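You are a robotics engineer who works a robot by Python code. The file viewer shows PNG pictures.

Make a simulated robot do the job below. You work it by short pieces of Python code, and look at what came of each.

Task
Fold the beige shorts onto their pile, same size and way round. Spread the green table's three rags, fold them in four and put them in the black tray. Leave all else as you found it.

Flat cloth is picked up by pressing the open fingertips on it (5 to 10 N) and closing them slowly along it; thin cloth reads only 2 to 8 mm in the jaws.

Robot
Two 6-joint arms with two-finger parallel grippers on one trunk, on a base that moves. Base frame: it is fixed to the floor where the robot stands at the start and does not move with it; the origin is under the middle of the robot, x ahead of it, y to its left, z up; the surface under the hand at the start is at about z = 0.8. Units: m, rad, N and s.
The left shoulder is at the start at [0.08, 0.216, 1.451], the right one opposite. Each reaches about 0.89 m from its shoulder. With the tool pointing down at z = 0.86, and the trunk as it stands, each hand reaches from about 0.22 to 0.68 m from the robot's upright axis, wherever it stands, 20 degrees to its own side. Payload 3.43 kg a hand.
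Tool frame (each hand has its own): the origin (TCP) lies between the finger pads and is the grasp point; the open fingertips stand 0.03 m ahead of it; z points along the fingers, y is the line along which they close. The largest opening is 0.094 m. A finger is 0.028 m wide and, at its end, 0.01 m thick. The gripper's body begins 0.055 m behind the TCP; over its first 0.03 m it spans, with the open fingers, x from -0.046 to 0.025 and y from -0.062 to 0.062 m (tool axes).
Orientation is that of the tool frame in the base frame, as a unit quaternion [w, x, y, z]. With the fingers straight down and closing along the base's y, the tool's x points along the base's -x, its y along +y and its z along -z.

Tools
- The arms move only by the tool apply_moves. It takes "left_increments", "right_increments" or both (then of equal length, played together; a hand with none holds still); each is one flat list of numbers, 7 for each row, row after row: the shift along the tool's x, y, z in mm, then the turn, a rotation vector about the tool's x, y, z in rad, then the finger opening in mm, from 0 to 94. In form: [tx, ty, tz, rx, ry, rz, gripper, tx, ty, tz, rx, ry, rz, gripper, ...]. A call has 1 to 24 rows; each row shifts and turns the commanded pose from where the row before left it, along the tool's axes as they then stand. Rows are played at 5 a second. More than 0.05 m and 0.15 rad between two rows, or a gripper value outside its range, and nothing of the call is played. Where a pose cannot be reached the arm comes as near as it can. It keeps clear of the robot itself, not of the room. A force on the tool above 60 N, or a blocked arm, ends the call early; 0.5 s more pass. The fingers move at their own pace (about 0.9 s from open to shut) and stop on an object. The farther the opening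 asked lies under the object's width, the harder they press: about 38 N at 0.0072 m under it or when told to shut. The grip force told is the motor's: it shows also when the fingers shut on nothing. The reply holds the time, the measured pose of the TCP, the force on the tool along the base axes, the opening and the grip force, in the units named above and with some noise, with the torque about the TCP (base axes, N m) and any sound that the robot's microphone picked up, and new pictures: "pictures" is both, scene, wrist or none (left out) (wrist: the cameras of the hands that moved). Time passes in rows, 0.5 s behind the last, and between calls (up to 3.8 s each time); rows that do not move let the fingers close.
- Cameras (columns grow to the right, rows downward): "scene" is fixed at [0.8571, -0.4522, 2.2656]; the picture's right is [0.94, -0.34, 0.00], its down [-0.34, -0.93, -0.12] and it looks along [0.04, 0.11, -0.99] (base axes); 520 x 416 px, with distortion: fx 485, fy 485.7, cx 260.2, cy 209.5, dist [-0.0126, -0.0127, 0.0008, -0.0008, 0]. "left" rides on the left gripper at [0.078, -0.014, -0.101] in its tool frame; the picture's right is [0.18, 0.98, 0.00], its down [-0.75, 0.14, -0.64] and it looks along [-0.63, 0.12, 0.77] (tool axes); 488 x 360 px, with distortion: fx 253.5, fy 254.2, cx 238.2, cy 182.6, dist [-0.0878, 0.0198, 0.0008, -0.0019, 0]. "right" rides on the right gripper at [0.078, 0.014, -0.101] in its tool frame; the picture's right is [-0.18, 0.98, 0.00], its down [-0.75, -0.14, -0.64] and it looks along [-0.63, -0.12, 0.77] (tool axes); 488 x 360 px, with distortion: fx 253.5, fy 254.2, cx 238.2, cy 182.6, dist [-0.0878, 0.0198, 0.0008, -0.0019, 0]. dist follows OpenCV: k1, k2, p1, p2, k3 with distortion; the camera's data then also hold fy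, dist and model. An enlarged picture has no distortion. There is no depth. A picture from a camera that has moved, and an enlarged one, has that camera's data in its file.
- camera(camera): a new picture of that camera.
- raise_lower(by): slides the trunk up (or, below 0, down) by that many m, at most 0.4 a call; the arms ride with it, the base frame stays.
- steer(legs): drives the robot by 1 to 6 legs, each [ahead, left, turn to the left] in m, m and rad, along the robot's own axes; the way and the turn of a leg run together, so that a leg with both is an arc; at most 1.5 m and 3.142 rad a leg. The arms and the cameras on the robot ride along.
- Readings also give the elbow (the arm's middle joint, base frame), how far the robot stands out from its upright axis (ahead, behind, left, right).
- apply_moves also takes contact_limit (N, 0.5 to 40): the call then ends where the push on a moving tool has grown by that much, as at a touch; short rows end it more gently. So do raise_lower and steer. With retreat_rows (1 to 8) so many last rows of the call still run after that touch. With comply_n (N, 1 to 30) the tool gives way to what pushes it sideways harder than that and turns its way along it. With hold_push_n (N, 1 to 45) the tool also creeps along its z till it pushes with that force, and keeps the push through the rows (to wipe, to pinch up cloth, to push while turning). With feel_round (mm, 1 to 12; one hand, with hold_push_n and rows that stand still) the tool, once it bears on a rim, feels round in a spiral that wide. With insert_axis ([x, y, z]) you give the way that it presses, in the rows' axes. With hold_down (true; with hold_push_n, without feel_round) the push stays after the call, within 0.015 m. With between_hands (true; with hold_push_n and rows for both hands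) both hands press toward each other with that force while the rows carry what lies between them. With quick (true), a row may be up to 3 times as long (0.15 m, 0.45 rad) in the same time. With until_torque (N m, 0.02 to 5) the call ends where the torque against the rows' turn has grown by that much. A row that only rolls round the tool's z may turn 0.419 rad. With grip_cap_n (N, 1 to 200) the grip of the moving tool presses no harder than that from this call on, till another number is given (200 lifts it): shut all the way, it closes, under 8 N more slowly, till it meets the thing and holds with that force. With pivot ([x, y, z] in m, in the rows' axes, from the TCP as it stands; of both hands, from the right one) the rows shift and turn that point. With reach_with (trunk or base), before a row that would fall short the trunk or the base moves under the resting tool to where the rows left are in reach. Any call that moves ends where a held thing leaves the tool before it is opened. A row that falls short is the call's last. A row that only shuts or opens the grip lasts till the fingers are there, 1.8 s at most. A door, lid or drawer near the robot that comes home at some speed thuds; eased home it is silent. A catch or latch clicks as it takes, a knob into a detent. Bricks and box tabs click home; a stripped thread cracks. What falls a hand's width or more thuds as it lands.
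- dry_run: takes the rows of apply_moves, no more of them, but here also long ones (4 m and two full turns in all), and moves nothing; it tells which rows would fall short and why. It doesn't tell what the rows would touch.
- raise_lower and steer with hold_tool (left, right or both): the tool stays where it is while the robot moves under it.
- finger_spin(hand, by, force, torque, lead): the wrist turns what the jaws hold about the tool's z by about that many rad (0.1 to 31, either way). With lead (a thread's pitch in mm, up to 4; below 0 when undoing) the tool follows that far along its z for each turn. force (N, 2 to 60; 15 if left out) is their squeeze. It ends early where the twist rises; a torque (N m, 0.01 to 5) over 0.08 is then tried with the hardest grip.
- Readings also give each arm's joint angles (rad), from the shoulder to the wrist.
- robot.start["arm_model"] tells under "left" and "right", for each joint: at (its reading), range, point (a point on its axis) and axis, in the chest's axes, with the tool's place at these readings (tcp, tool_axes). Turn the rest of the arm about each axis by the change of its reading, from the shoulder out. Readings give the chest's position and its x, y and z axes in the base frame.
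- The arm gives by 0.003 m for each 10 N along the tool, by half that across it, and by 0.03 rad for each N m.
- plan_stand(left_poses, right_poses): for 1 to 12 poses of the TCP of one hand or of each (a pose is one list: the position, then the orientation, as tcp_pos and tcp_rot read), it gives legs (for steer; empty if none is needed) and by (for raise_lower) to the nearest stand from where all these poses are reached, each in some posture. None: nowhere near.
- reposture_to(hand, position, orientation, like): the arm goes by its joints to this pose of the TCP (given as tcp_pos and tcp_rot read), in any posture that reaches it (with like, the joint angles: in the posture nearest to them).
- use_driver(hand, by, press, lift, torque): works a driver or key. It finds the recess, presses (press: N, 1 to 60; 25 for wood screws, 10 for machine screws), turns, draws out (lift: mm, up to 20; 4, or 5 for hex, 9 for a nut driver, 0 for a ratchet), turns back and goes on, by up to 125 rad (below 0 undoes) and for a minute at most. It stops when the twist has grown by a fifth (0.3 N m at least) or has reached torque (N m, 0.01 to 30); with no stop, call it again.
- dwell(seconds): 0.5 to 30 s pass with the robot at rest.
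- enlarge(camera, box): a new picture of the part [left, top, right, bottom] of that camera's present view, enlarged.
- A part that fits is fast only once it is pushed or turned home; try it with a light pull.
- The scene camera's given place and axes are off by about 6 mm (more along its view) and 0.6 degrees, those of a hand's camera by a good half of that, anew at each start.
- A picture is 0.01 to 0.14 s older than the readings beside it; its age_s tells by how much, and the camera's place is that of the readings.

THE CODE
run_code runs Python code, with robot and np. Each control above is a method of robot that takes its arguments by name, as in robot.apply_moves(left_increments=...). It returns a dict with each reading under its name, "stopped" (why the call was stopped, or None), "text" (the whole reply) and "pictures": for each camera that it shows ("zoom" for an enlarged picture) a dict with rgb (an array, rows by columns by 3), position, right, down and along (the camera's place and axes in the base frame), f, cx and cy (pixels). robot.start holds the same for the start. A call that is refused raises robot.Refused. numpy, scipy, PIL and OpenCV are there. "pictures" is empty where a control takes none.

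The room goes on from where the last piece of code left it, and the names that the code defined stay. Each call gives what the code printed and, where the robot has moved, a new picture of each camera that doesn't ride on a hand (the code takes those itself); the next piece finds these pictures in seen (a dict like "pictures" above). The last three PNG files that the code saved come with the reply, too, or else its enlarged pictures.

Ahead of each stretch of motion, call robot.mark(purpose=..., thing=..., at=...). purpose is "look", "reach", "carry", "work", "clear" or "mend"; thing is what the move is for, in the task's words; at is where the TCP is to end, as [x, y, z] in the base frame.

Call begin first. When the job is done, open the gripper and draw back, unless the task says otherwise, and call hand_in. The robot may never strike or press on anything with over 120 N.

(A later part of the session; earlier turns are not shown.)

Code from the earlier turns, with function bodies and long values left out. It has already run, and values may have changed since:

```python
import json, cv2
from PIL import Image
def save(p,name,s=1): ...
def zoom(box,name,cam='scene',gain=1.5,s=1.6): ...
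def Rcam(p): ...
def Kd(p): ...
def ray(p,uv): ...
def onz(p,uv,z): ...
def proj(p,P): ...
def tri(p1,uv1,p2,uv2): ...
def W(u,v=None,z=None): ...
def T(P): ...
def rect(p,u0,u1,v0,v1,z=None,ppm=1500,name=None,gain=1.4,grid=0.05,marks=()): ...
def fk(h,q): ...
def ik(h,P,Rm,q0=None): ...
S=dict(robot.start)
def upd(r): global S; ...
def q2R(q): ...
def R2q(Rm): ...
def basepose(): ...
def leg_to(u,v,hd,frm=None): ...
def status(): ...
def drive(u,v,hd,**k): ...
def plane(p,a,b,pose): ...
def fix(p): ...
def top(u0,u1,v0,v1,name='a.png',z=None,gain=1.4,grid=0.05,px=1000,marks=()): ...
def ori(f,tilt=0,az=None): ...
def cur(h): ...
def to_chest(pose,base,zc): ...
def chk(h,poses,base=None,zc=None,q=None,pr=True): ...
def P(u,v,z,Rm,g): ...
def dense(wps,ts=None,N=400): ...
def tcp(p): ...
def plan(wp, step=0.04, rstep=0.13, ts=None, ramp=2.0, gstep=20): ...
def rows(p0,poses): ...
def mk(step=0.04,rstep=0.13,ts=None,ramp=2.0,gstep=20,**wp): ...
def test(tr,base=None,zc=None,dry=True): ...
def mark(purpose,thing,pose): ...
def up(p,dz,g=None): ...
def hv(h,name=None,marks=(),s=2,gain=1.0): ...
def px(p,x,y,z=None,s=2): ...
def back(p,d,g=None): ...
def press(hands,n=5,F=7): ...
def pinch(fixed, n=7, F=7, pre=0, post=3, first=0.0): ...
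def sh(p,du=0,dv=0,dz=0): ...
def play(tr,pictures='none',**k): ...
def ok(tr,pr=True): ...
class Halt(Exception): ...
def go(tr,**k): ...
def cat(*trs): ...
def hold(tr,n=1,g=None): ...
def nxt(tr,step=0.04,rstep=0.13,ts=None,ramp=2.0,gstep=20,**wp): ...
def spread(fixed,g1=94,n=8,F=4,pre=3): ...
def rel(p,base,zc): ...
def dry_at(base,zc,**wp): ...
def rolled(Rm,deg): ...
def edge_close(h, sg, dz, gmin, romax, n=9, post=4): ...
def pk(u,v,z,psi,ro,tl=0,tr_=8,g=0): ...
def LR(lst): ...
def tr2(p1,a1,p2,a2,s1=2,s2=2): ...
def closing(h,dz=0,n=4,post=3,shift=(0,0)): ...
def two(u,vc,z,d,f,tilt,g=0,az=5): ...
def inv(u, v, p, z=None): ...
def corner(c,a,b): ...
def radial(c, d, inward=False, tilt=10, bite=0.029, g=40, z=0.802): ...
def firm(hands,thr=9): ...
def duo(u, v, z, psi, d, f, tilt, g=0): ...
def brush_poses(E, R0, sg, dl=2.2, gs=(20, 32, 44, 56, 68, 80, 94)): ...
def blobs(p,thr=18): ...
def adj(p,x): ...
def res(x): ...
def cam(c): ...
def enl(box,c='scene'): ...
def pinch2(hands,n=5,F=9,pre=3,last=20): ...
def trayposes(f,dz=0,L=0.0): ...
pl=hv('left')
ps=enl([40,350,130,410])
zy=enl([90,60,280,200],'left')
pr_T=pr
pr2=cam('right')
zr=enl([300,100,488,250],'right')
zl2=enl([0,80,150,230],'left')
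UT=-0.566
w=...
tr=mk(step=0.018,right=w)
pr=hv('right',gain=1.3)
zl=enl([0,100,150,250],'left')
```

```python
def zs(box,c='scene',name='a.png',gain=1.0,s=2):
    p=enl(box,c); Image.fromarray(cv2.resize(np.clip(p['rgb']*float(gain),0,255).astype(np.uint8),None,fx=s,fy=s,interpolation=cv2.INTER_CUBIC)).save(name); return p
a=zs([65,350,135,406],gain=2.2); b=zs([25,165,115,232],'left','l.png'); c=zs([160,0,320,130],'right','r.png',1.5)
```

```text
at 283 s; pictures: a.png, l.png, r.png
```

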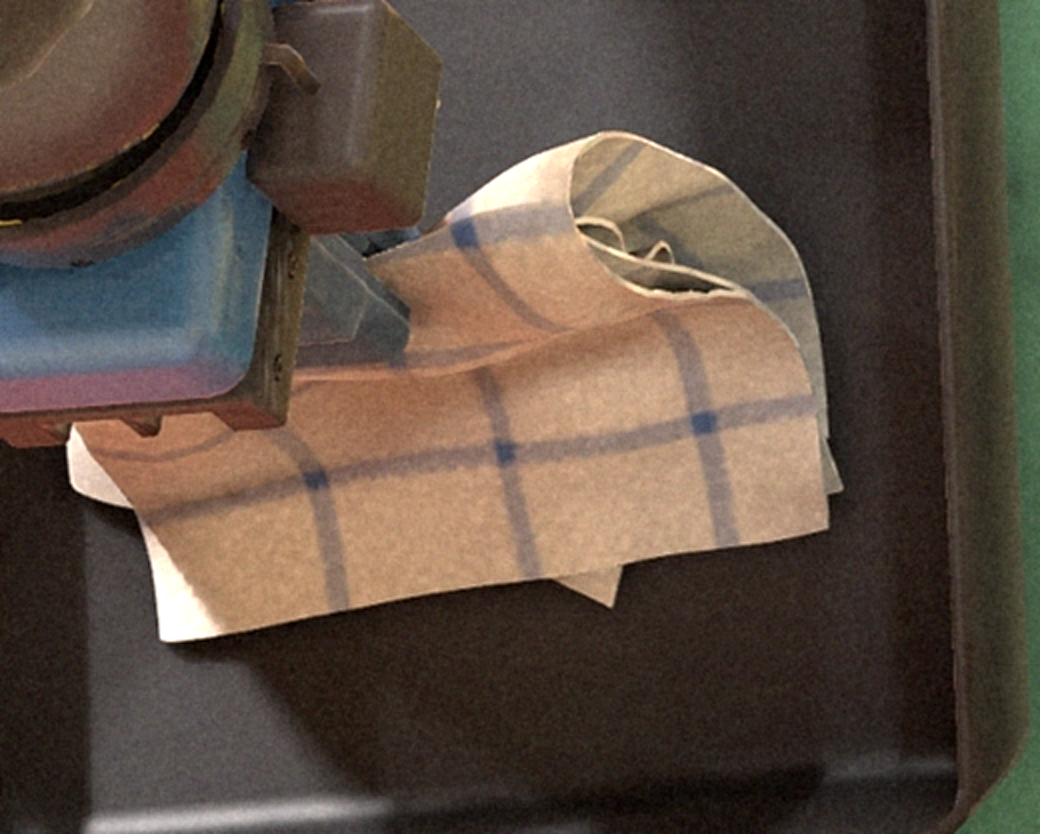

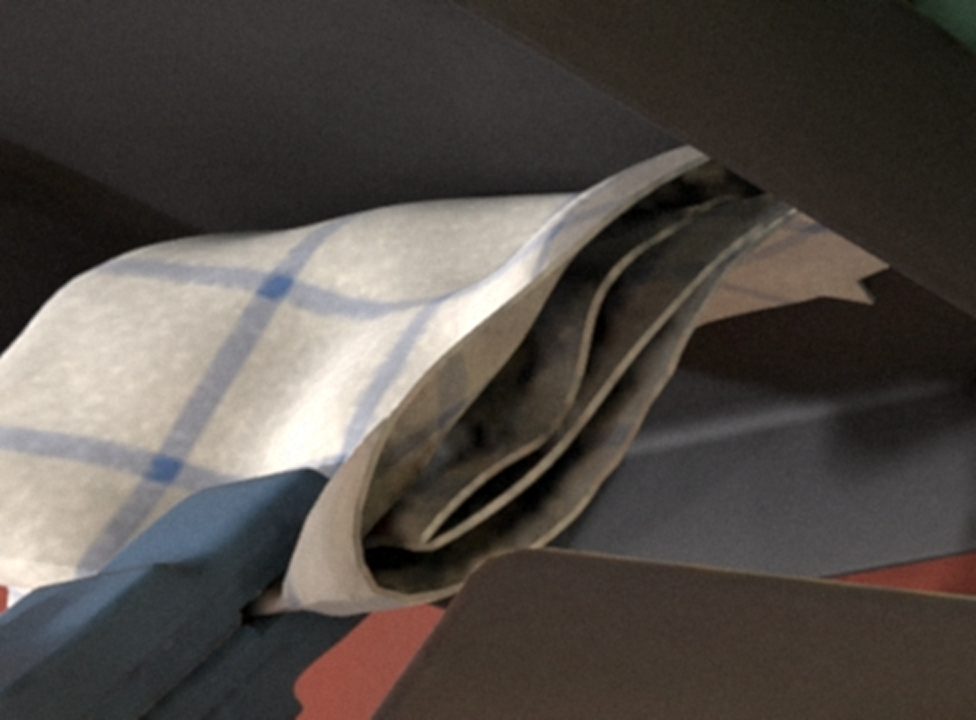

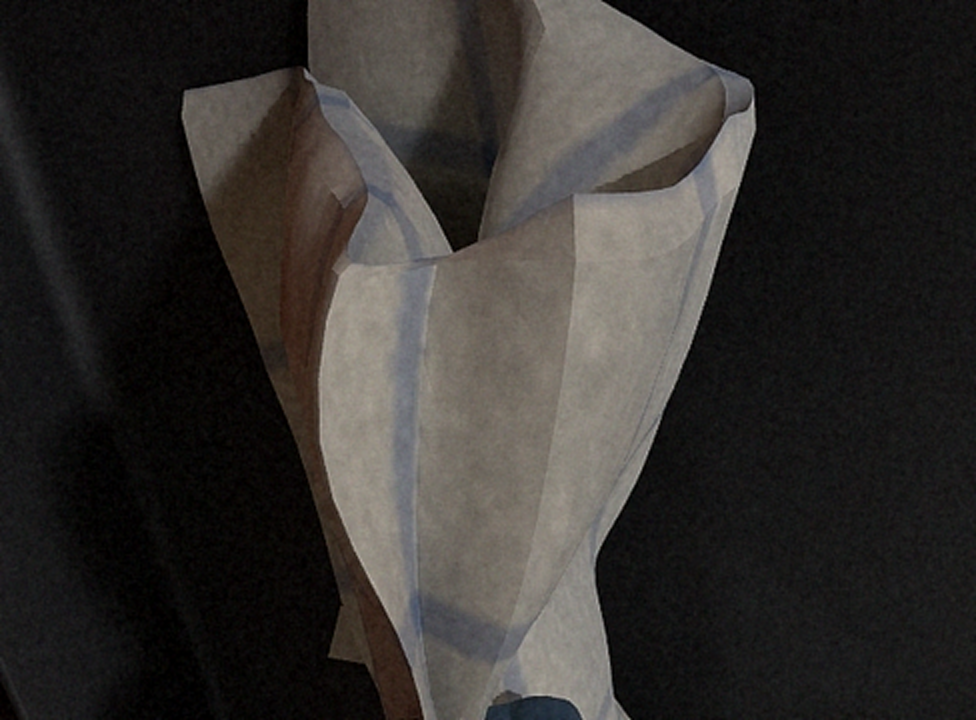

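```python
w=[P(UT,-0.125,0.860,ori(0,28,-90),0),P(UT,-0.099,0.834,ori(0,29,-90),0),P(UT,-0.088,0.820,ori(0,30,-90),0)]
tr=mk(step=0.016,right=w); go(tr); status()
a=zs([55,320,145,406],gain=2.2); b=zs([0,135,130,232],'left','l.png'); pr=hv('right',gain=1.5)
```

```text
t 285.4 stopped None base [ -0.405   0.327 -90.648] chest z 1.43
left tcp [-0.1684  0.013   0.998 ] z [-0.08 -0.33 -0.94] y [ 0.88 -0.47  0.09] F [ 0.7 -0.4 -0.7] w 0.0394 gf 0.1 q [ 0.22 -0.48  0.    2.48  0.15 -1.69 -0.68] elb [-0.22  0.38  1.09]
right tcp [-0.5655 -0.0733  0.8458] z [ 0.   -0.5  -0.87] y [ 0.    0.87 -0.5 ] F [-0.5  1.1 -1.5] w 0.0038 gf 38.6 q [-0.24 -0.35  0.    1.87 -0.13 -1.01 -1.29] elb [-0.64  0.34  1.08]
at 285 s; pictures: scene, a.png, l.png, r.png
```

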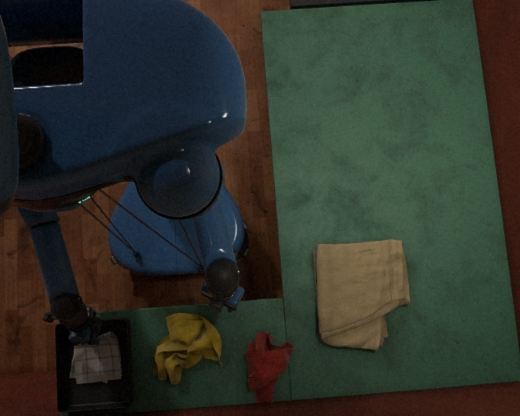

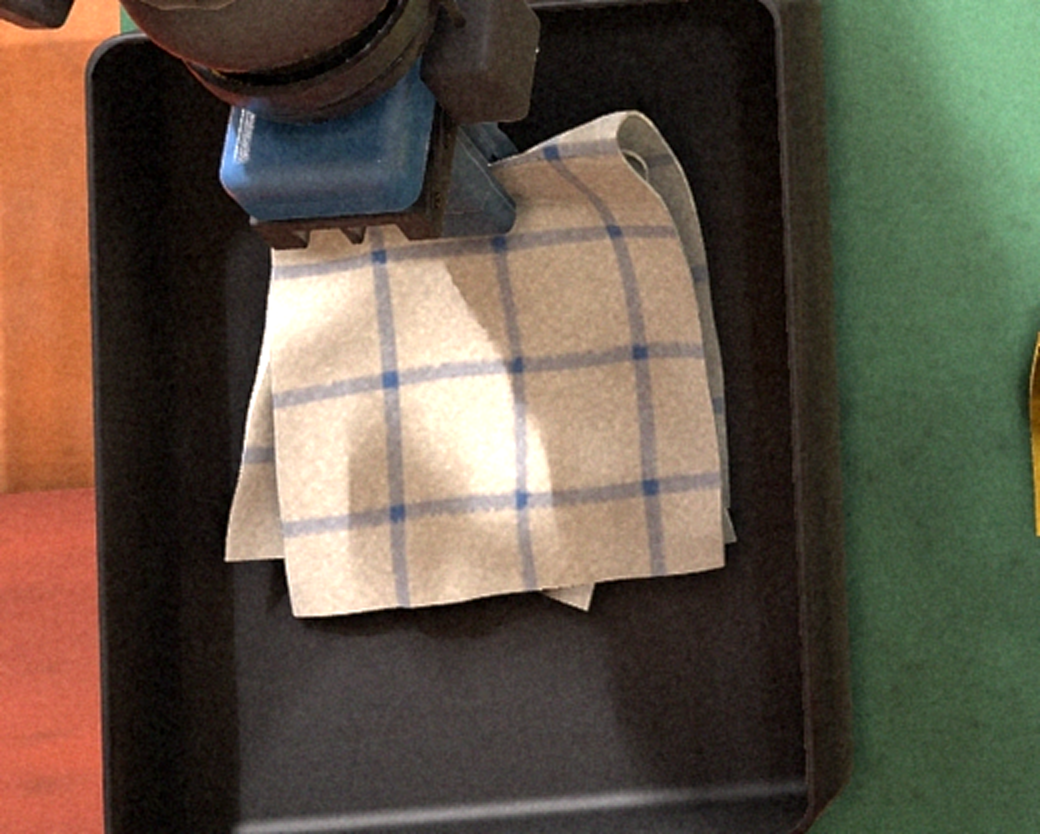

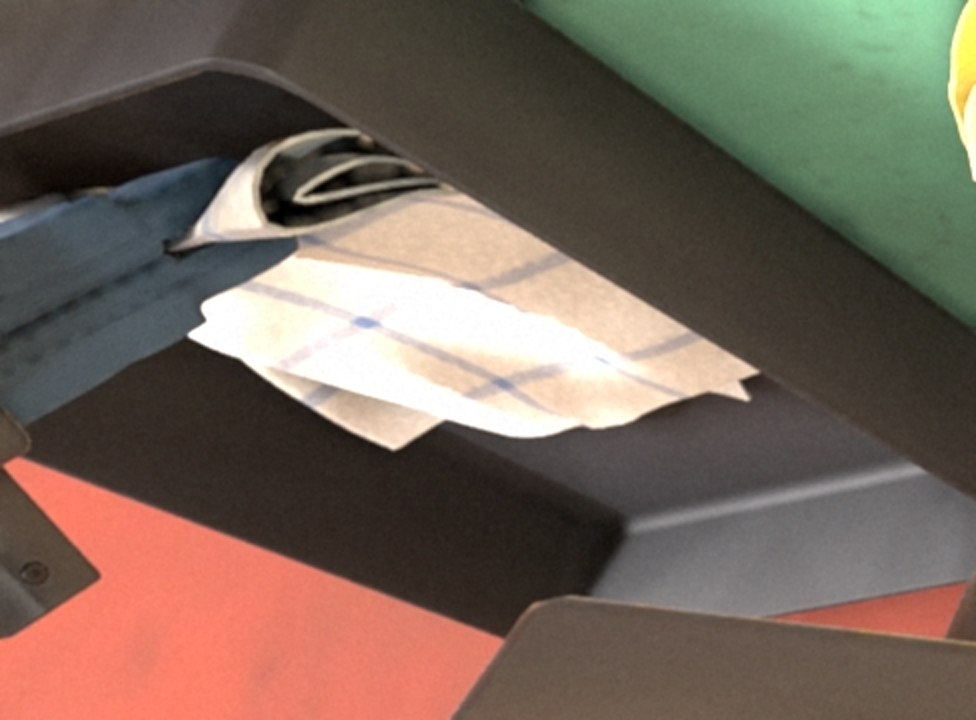

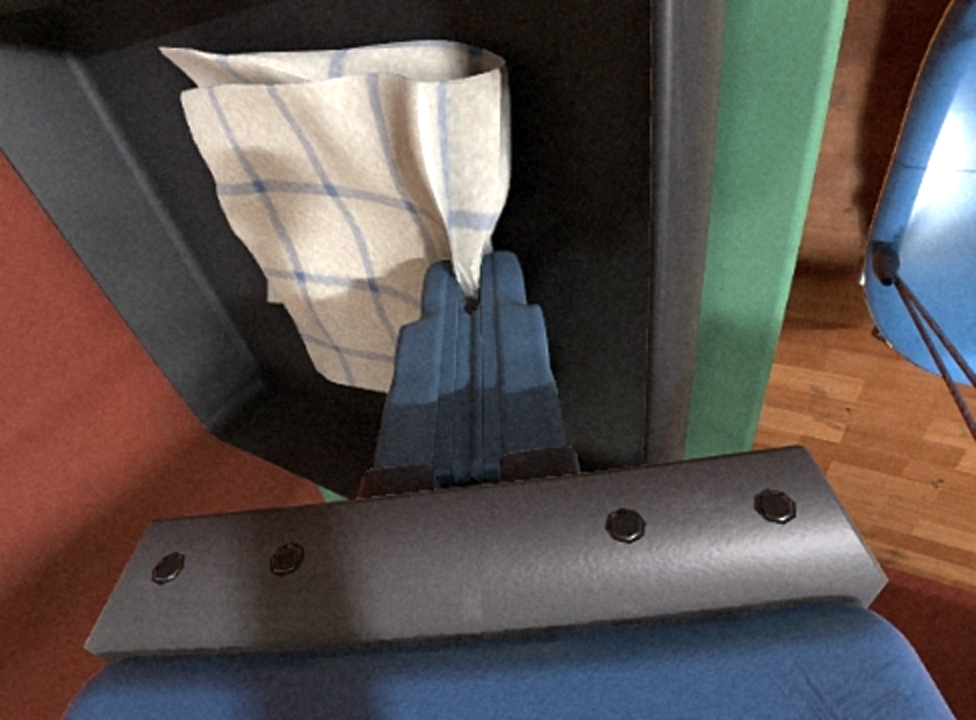

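```python
c=cur('right')
w=[P(UT,-0.088,0.822,ori(0,29,-90),14),P(UT,-0.077,0.832,ori(0,25,-90),22),P(UT,-0.066,0.865,ori(0,18,-90),28),P(UT+0.02,-0.07,0.92,ori(-5,10,-90),34)]
tr=mk(step=0.025,gstep=7,ts=[0,0.15,0.35,0.65,1],ramp=1.5,right=w)
mark('clear','checked rag',w[-1]); go(tr); status()
a=zs([55,320,145,406],gain=2.2); b=zs([0,135,130,232],'left','l.png'); pr=hv('right',gain=1.5)
```

```text
t 287.4 stopped None base [ -0.405   0.327 -90.648] chest z 1.43
left tcp [-0.1684  0.013   0.9979] z [-0.08 -0.33 -0.94] y [ 0.88 -0.47  0.09] F [ 0.8 -0.4 -0.7] w 0.0394 gf 0.1 q [ 0.22 -0.48  0.    2.48  0.15 -1.69 -0.68] elb [-0.22  0.38  1.09]
right tcp [-0.5461 -0.0648  0.9492] z [ 0.   -0.17 -0.98] y [ 0.09  0.98 -0.17] F [ 0.5 -0.3  0. ] w 0.0339 gf 0.1 q [-0.26 -0.16  0.    2.11 -0.04 -1.78 -1.25] elb [-0.62  0.27  1.07]
at 287 s; pictures: scene, a.png, l.png, r.png
```

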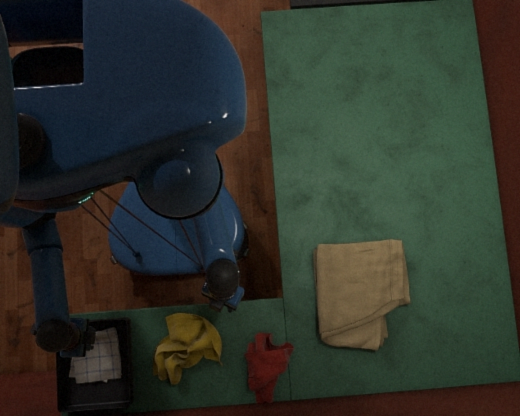

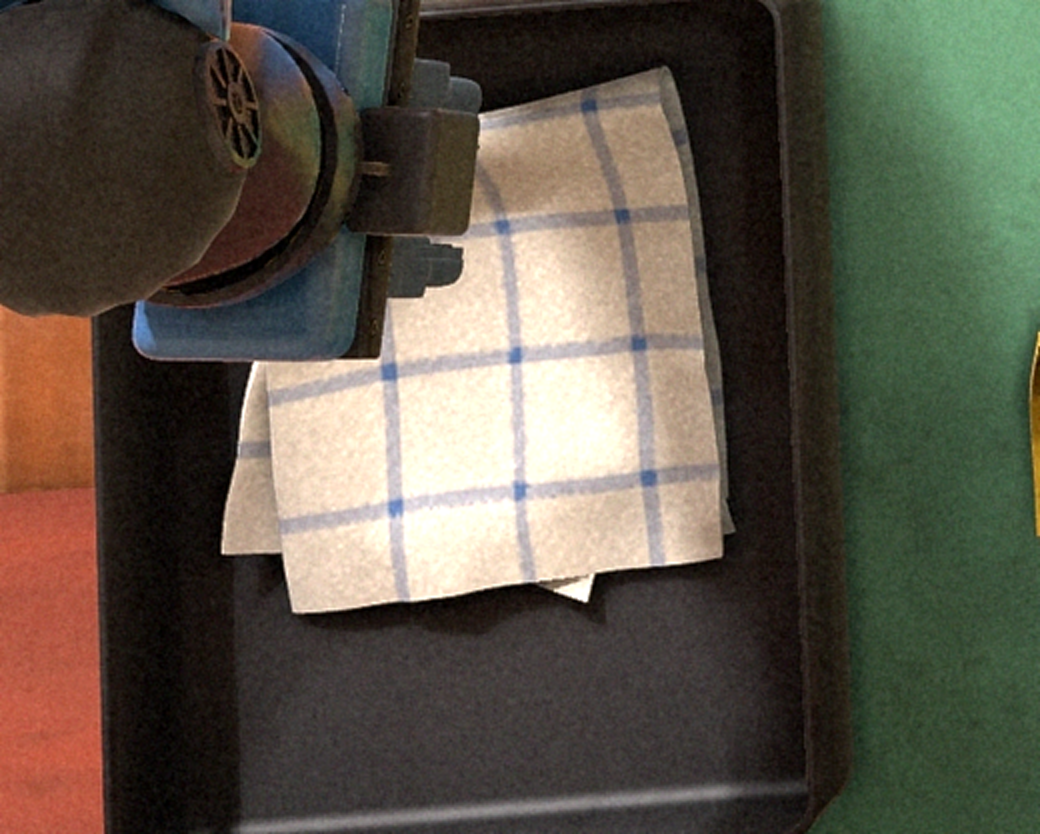

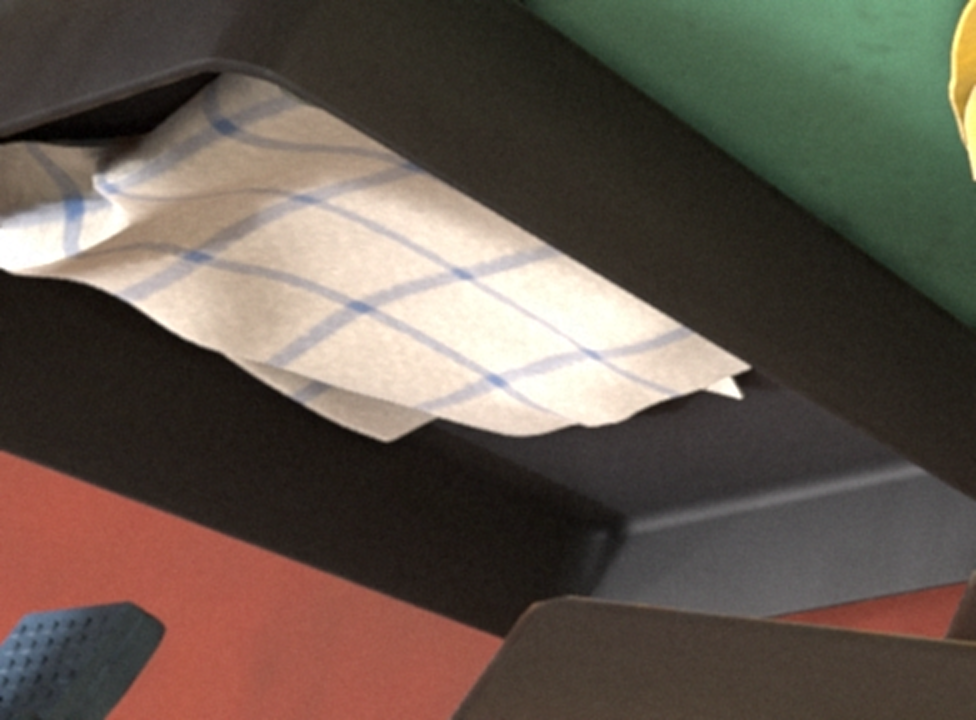

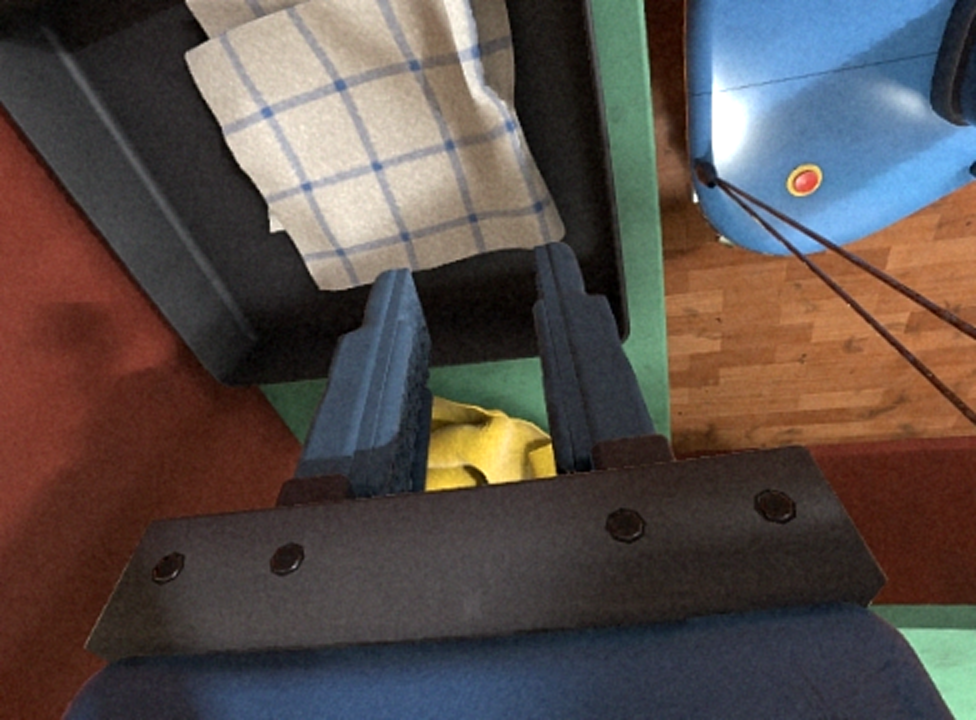

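```python
for nm,r_,l_ in [('s1a',(266,111),(499,381)),('s1b',(307,187),(592,355)),('s2a',(340,85),(360,308)),('s2b',(376,166),(462,273)),('s3a',(415,65),(196,257)),('s3b',(450,146),(306,199)),('ca',(478,52),(75,207)),('cb',(511,126),(110,190)),('cc',(541,207),(225,126)),('tip',(271,232),(741,399)),('corner',(186,55),(520,436))]:
    print(nm,tr2(pr,r_,b,l_))
zs([80,0,300,165],'right','r.png',1.6);
```

```text
s1a (array([-0.5987, -0.1801,  0.8055]), np.float64(0.0045))
s1b (array([-0.5601, -0.1772,  0.8066]), np.float64(0.0045))
s2a (array([-0.5996, -0.1394,  0.8043]), np.float64(0.005))
s2b (array([-0.5611, -0.1378,  0.8033]), np.float64(0.0055))
s3a (array([-0.5995, -0.1005,  0.812 ]), np.float64(0.0051))
s3b (array([-0.5626, -0.0985,  0.8051]), np.float64(0.0051))
ca (array([-0.598 , -0.0735,  0.8148]), np.float64(0.0045))
cb (array([-0.5695, -0.0661,  0.8223]), np.float64(0.0045))
cc (array([-0.5305, -0.0621,  0.8177]), np.float64(0.004))
tip (array([-0.5413, -0.2113,  0.8068]), np.float64(0.0042))
corner (array([-0.6309, -0.2113,  0.8006]), np.float64(0.0019))
at 287 s; pictures: r.png
```

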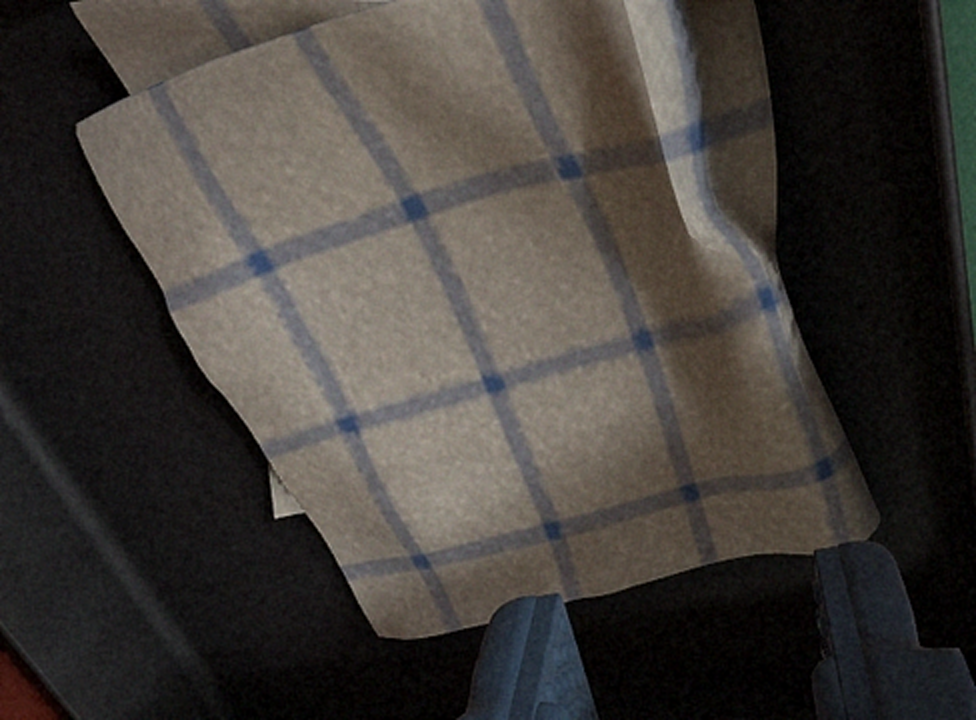

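```python
ys=zs([145,305,235,390],gain=1.6)
zy=zs([90,60,280,200],'left','l.png',1.0); zb=zs([215,110,285,165],'left','b.png',1.0)
```

```text
at 287 s; pictures: a.png, l.png, b.png
```

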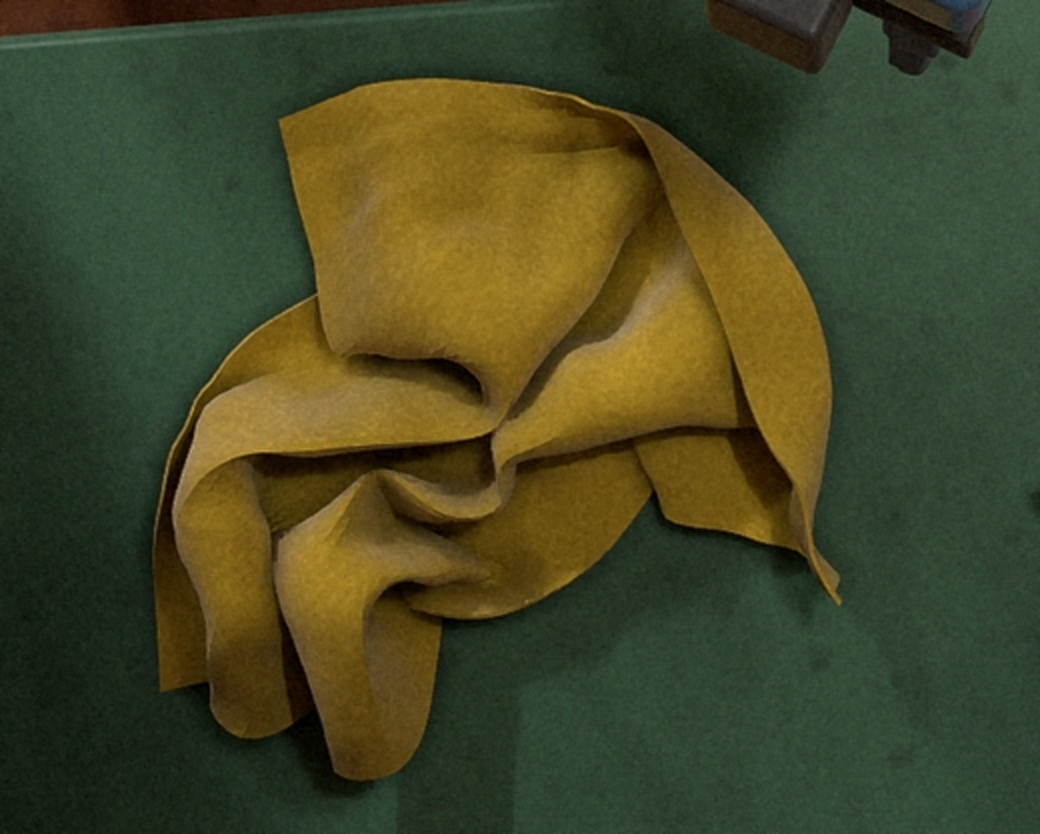

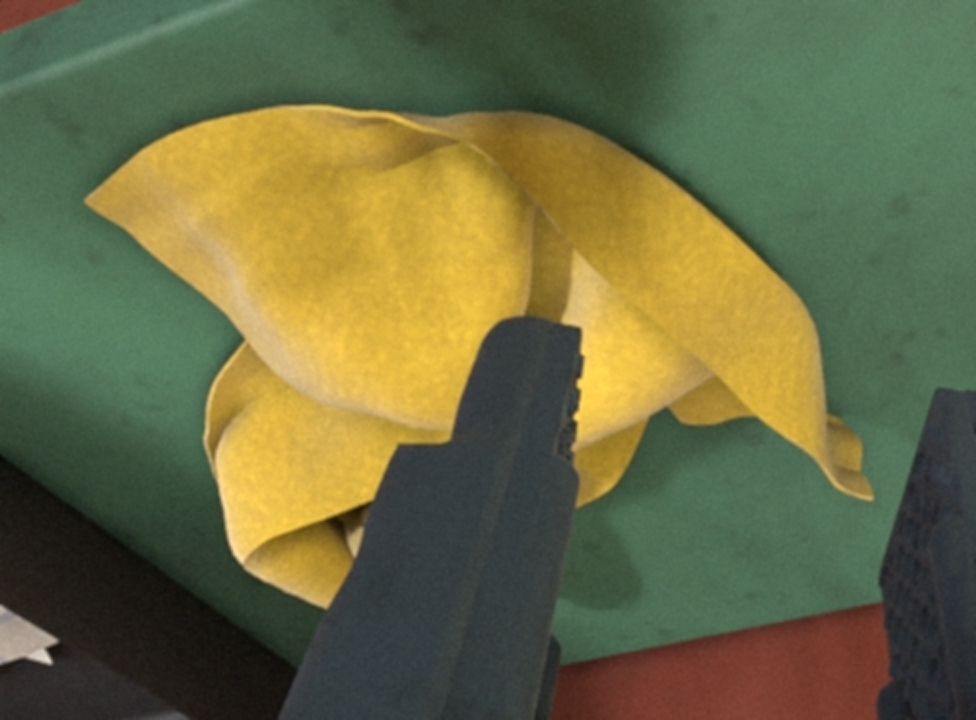

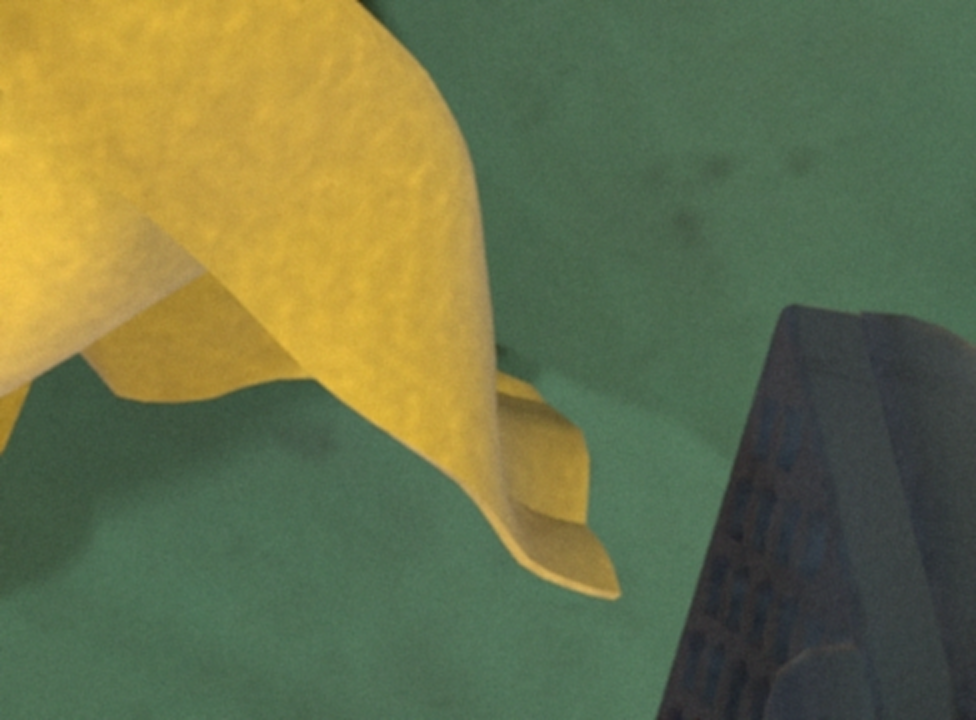

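```python
zy0,zb0=zy,zb
print(tr2(ys,(841,603),zb,(618,597)), tr2(ys,(279,120),zy,(85,201)))
Rw=[P(-0.45,-0.05,0.925,ori(-3,8,-90),42),P(-0.345,-0.036,0.875,ori(0,8,-90),48)]
Lw=[P(-0.175,-0.10,0.95,ori(-100,14,-95),40),P(-0.195,-0.172,0.905,ori(-76,8,-76),36)]
tr=mk(left=Lw,right=Rw); test(tr)
mark('reach','yellow rag',Rw[-1]); go(tr); status()
pr=hv('right'); pl=hv('left')
```

```text
(array([-0.191 , -0.1765,  0.8386]), np.float64(0.0039)) (array([-0.3501, -0.0291,  0.8099]), np.float64(0.0003))
left 8 rows; ik err 0.0000 margin 0.11 dq 0.15 elbow z 1.07 bad [] q [-0.02  0.1   1.79 -0.04 -1.76  0.27]
right 8 rows; ik err 0.0000 margin 0.15 dq 0.10 elbow z 1.07 bad [] q [-0.84  0.06  1.75 -0.1  -1.71 -0.76]
every row is in reach
t 289.7 stopped None base [ -0.405   0.327 -90.648] chest z 1.43
left tcp [-0.1962 -0.1678  0.9348] z [ 0.04 -0.13 -0.99] y [0.97 0.24 0.  ] F [ 1.2  1.  -0.4] w 0.0362 gf 0.1 q [-0.03  0.1   0.    1.79 -0.04 -1.76  0.28] elb [-0.19  0.17  1.07]
right tcp [-0.3449 -0.0323  0.9041] z [-0.01 -0.14 -0.99] y [ 0.    0.99 -0.14] F [ 3.7 -1.7 -0.8] w 0.049 gf 0.1 q [-0.83  0.06  0.    1.75 -0.11 -1.71 -0.76] elb [-0.58  0.21  1.07]
at 290 s; pictures: scene, r.png, l.png
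```

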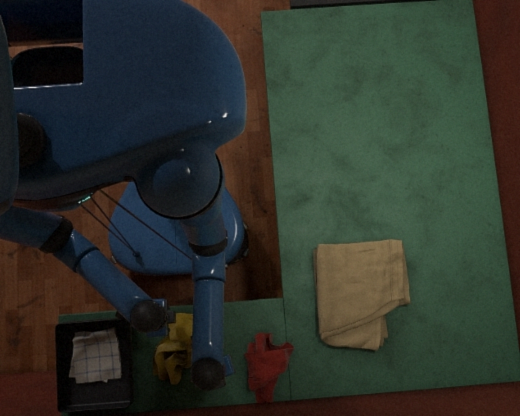

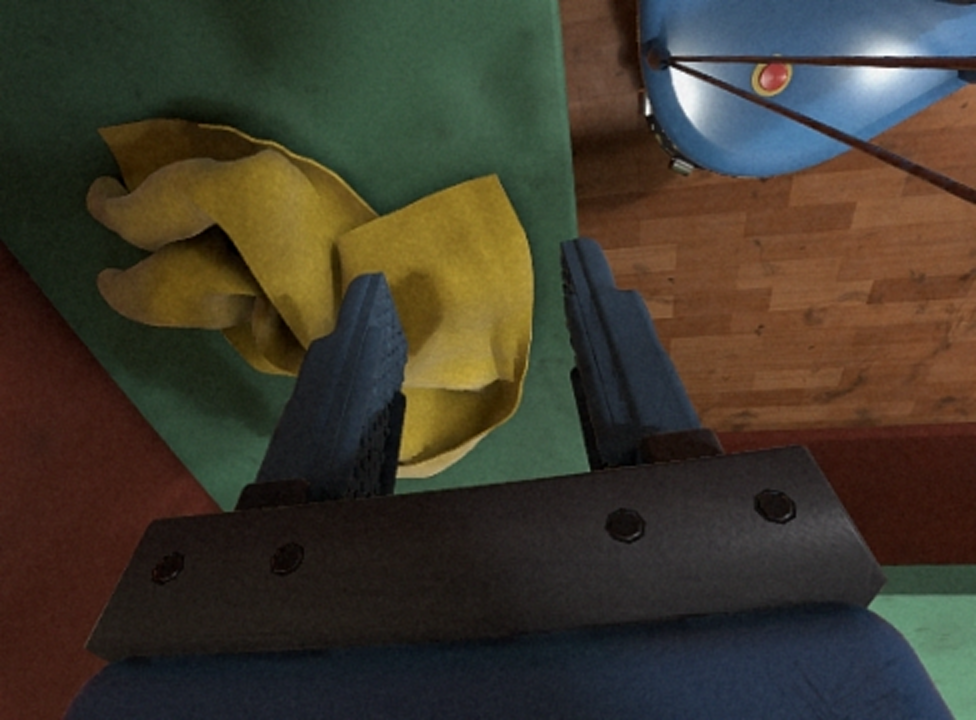

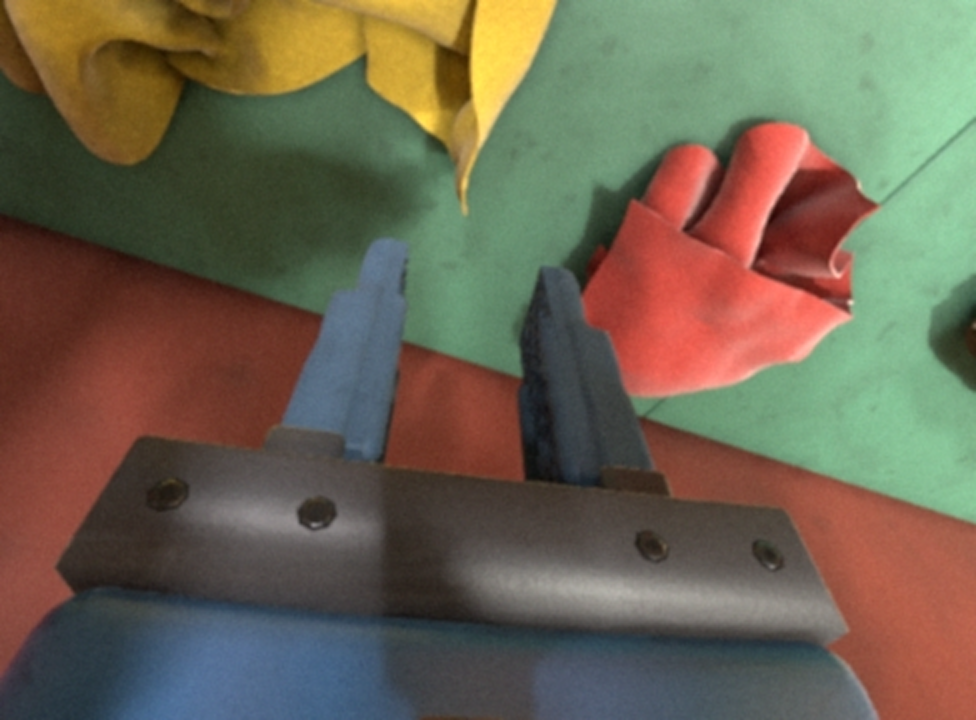

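```python
print('B',tr2(pl,(465,214),zb0,(618,597)), tr2(pl,(465,214),ys,(841,603)))
print('A',tr2(pr,(496,175),pr_T,(796,380)),tr2(pr,(496,175),zy0,(85,201)))
zr1=zs([155,70,295,245],'right','r.png',1.5); zl1=zs([170,0,300,120],'left','l.png',1.0)
zred=zs([280,50,450,205],'left','b.png',1.0)
def hem(p1,pts1,p2,pts2):
    # points of a curve in p1 against a polyline in p2
    pts2=np.array(pts2,float); d=np.concatenate([np.linspace(a,b,20,endpoint=False) for a,b in zip(pts2,pts2[1:])])
    for q in pts1:
        best=min((tr2(p1,q,p2,x) for x in d),key=lambda t:t[1]); print(q,best)
```

```text
B (array([-0.1943, -0.1841,  0.8329]), np.float64(0.0005)) (array([-0.1921, -0.1793,  0.8371]), np.float64(0.0074))
A (array([-0.3573, -0.0397,  0.7965]), np.float64(0.0011)) (array([-0.3593, -0.0372,  0.7992]), np.float64(0.0033))
at 290 s; pictures: r.png, l.png, b.png
```

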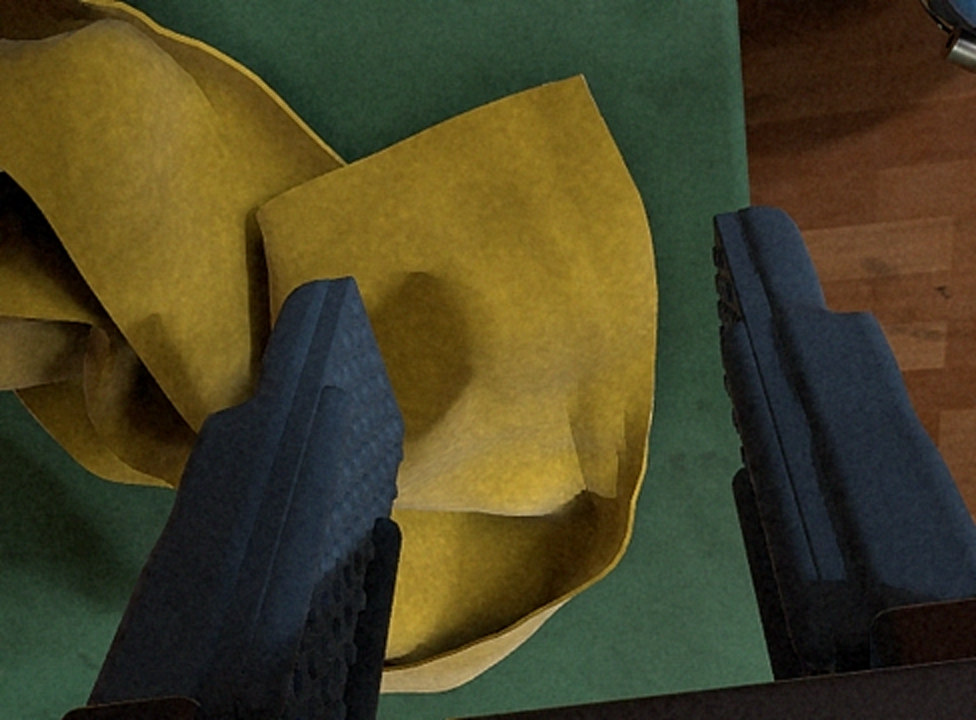

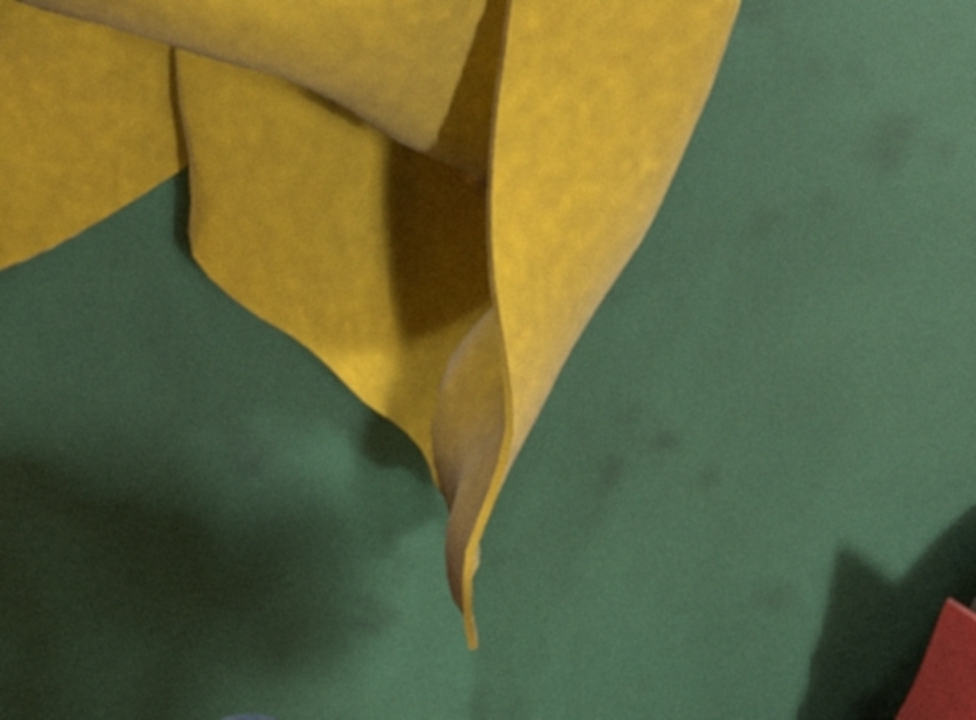

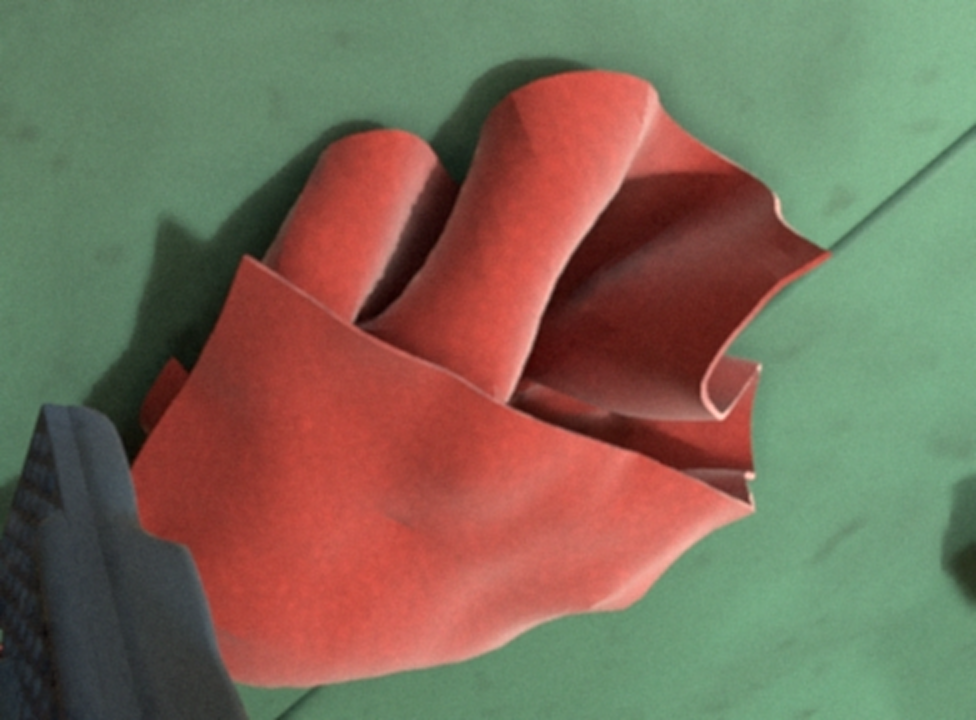

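```python
hem(zr1,[(582,75),(612,140),(640,195),(655,260),(657,320),(652,420),(640,490),(620,560)],zy0,[(85,201),(150,145),(205,122),(290,104),(340,108),(400,117),(460,140),(520,190)])
print()
hem(zr1,[(500,98),(420,130),(345,162),(260,210)],zy0,[(85,201),(160,262),(225,315),(250,345),(300,392)])
print()
hem(zl1,[(472,647),(470,570),(505,470),(508,400),(493,290),(492,150),(505,20)],zb0,[(618,597),(570,587),(522,562),(460,485),(400,440),(312,378),(205,270),(120,195)])
print('table edge',px(zr1,740,50),px(zr1,768,660))
```

```text
(582, 75) (array([-0.3487, -0.0438,  0.769 ]), np.float64(0.0))
(612, 140) (array([-0.3377, -0.0377,  0.7801]), np.float64(0.0001))
(640, 195) (array([-0.3292, -0.0319,  0.7905]), np.float64(0.0001))
(655, 260) (array([-0.3149, -0.0303,  0.7935]), np.float64(0.0002))
(657, 320) (array([-0.3004, -0.0314,  0.795 ]), np.float64(0.0001))
(652, 420) (array([-0.2773, -0.035 ,  0.8021]), np.float64(0.0002))
(640, 490) (array([-0.2619, -0.0391,  0.8095]), np.float64(0.0001))
(620, 560) (array([-0.2486, -0.0451,  0.8199]), np.float64(0.0))

(500, 98) (array([-0.3566, -0.0557,  0.7991]), np.float64(0.0004))
(420, 130) (array([-0.3531, -0.0726,  0.8003]), np.float64(0.0003))
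(345, 162) (array([-0.3499, -0.089 ,  0.8043]), np.float64(0.0004))
(260, 210) (array([-0.345 , -0.1061,  0.8096]), np.float64(0.0035))

(472, 647) (array([-0.1942, -0.1845,  0.8327]), np.float64(0.0009))
(470, 570) (array([-0.1996, -0.1716,  0.8372]), np.float64(0.0001))
(505, 470) (array([-0.2014, -0.1552,  0.8418]), np.float64(0.0002))
(508, 400) (array([-0.2043, -0.1481,  0.8393]), np.float64(0.0001))
(493, 290) (array([-0.2107, -0.1384,  0.8364]), np.float64(0.0))
(492, 150) (array([-0.2163, -0.1259,  0.8343]), np.float64(0.0001))
(505, 20) (array([-0.2198, -0.1147,  0.8331]), np.float64(0.0001))
table edge [-0.36  -0.009  0.801] [-0.1868 -0.0121  0.801 ]
at 290 s; pictures: none, as the robot has not moved
```

```python
f=8; e=np.array([np.cos(np.radians(f)),np.sin(np.radians(f))]); n=np.array([e[1],-e[0]])
A=np.array([-0.359,-0.037]); pa=A+0.0135*e+(0.006+0.016)*n; print(pa)
gR=P(pa[0],pa[1],0.8055,ori(f,0),32)
gL=P(-0.198,-0.173,0.816,ori(-76,5,-76),28)
tr=mk(step=0.025,right=[up(gR,0.025,34),gR],left=[up(gL,0.04,30),gL])
mark('reach','yellow rag',gR); go(tr)
pr=hv('right'); pl=hv('left'); status()
```

```text
[-0.34256957 -0.05690706]
t 291.6 stopped None base [ -0.405   0.327 -90.648] chest z 1.43
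left tcp [-0.1982 -0.1704  0.8453] z [ 0.02 -0.09 -1.  ] y [ 0.97  0.24 -0.  ] F [ 0.3 -0.6  1.1] w 0.0293 gf 0.2 q [-0.03  0.12  0.    1.49 -0.02 -1.52  0.28] elb [-0.19  0.17  1.08]
right tcp [-0.3424 -0.0565  0.8363] z [-0.  0. -1.] y [-0.14  0.99  0.  ] F [ 0.6 -1.3 -1.2] w 0.0316 gf 0.0 q [-0.74  0.16  0.    1.41  0.   -1.57 -0.98] elb [-0.55  0.18  1.08]
at 292 s; pictures: scene, r.png, l.png
```

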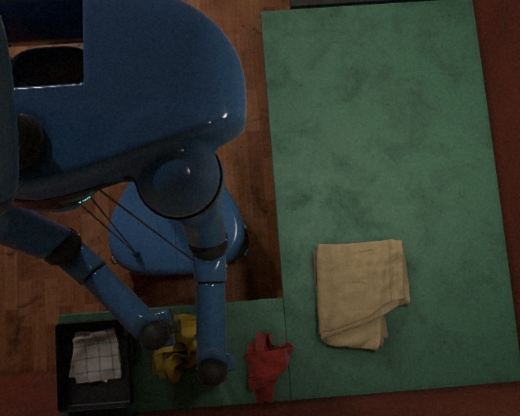

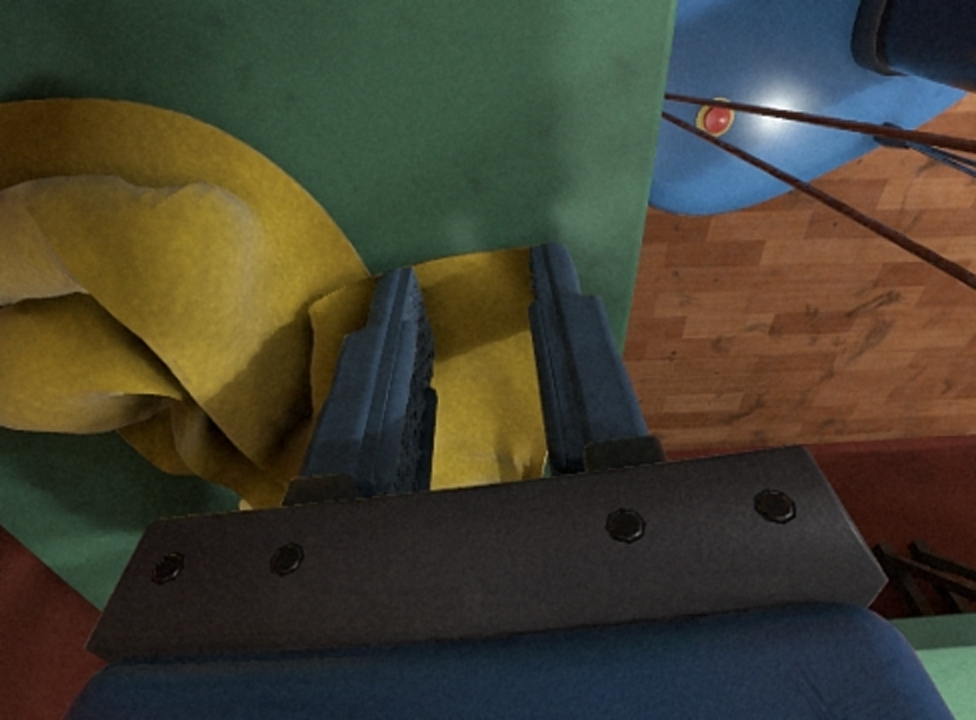

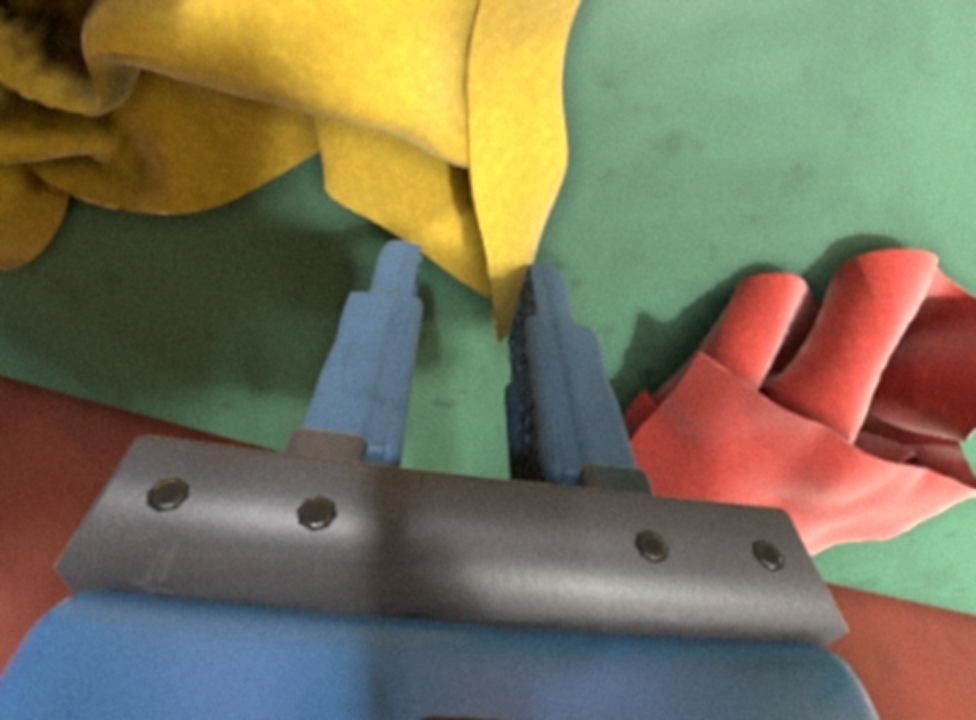

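```python
for z in (0.805,0.815,0.825,0.833): print(z,px(pl,500,342,z),px(pl,470,170,z))
pl=hv('left',marks=[(-0.1943,-0.1841,0.8329),(-0.1996,-0.1716,0.8372),(-0.2014,-0.1552,0.8418),(-0.2107,-0.1384,0.8364)])
zs([180,90,310,200],'left','a.png');
```

```text
0.805 [-0.1796 -0.1884  0.805 ] [-0.2123 -0.1384  0.805 ]
0.815 [-0.1836 -0.1804  0.815 ] [-0.2137 -0.1343  0.815 ]
0.825 [-0.1876 -0.1723  0.825 ] [-0.2151 -0.1302  0.825 ]
0.833 [-0.1908 -0.1658  0.833 ] [-0.2163 -0.1269  0.833 ]
at 292 s; pictures: l.png, a.png
```

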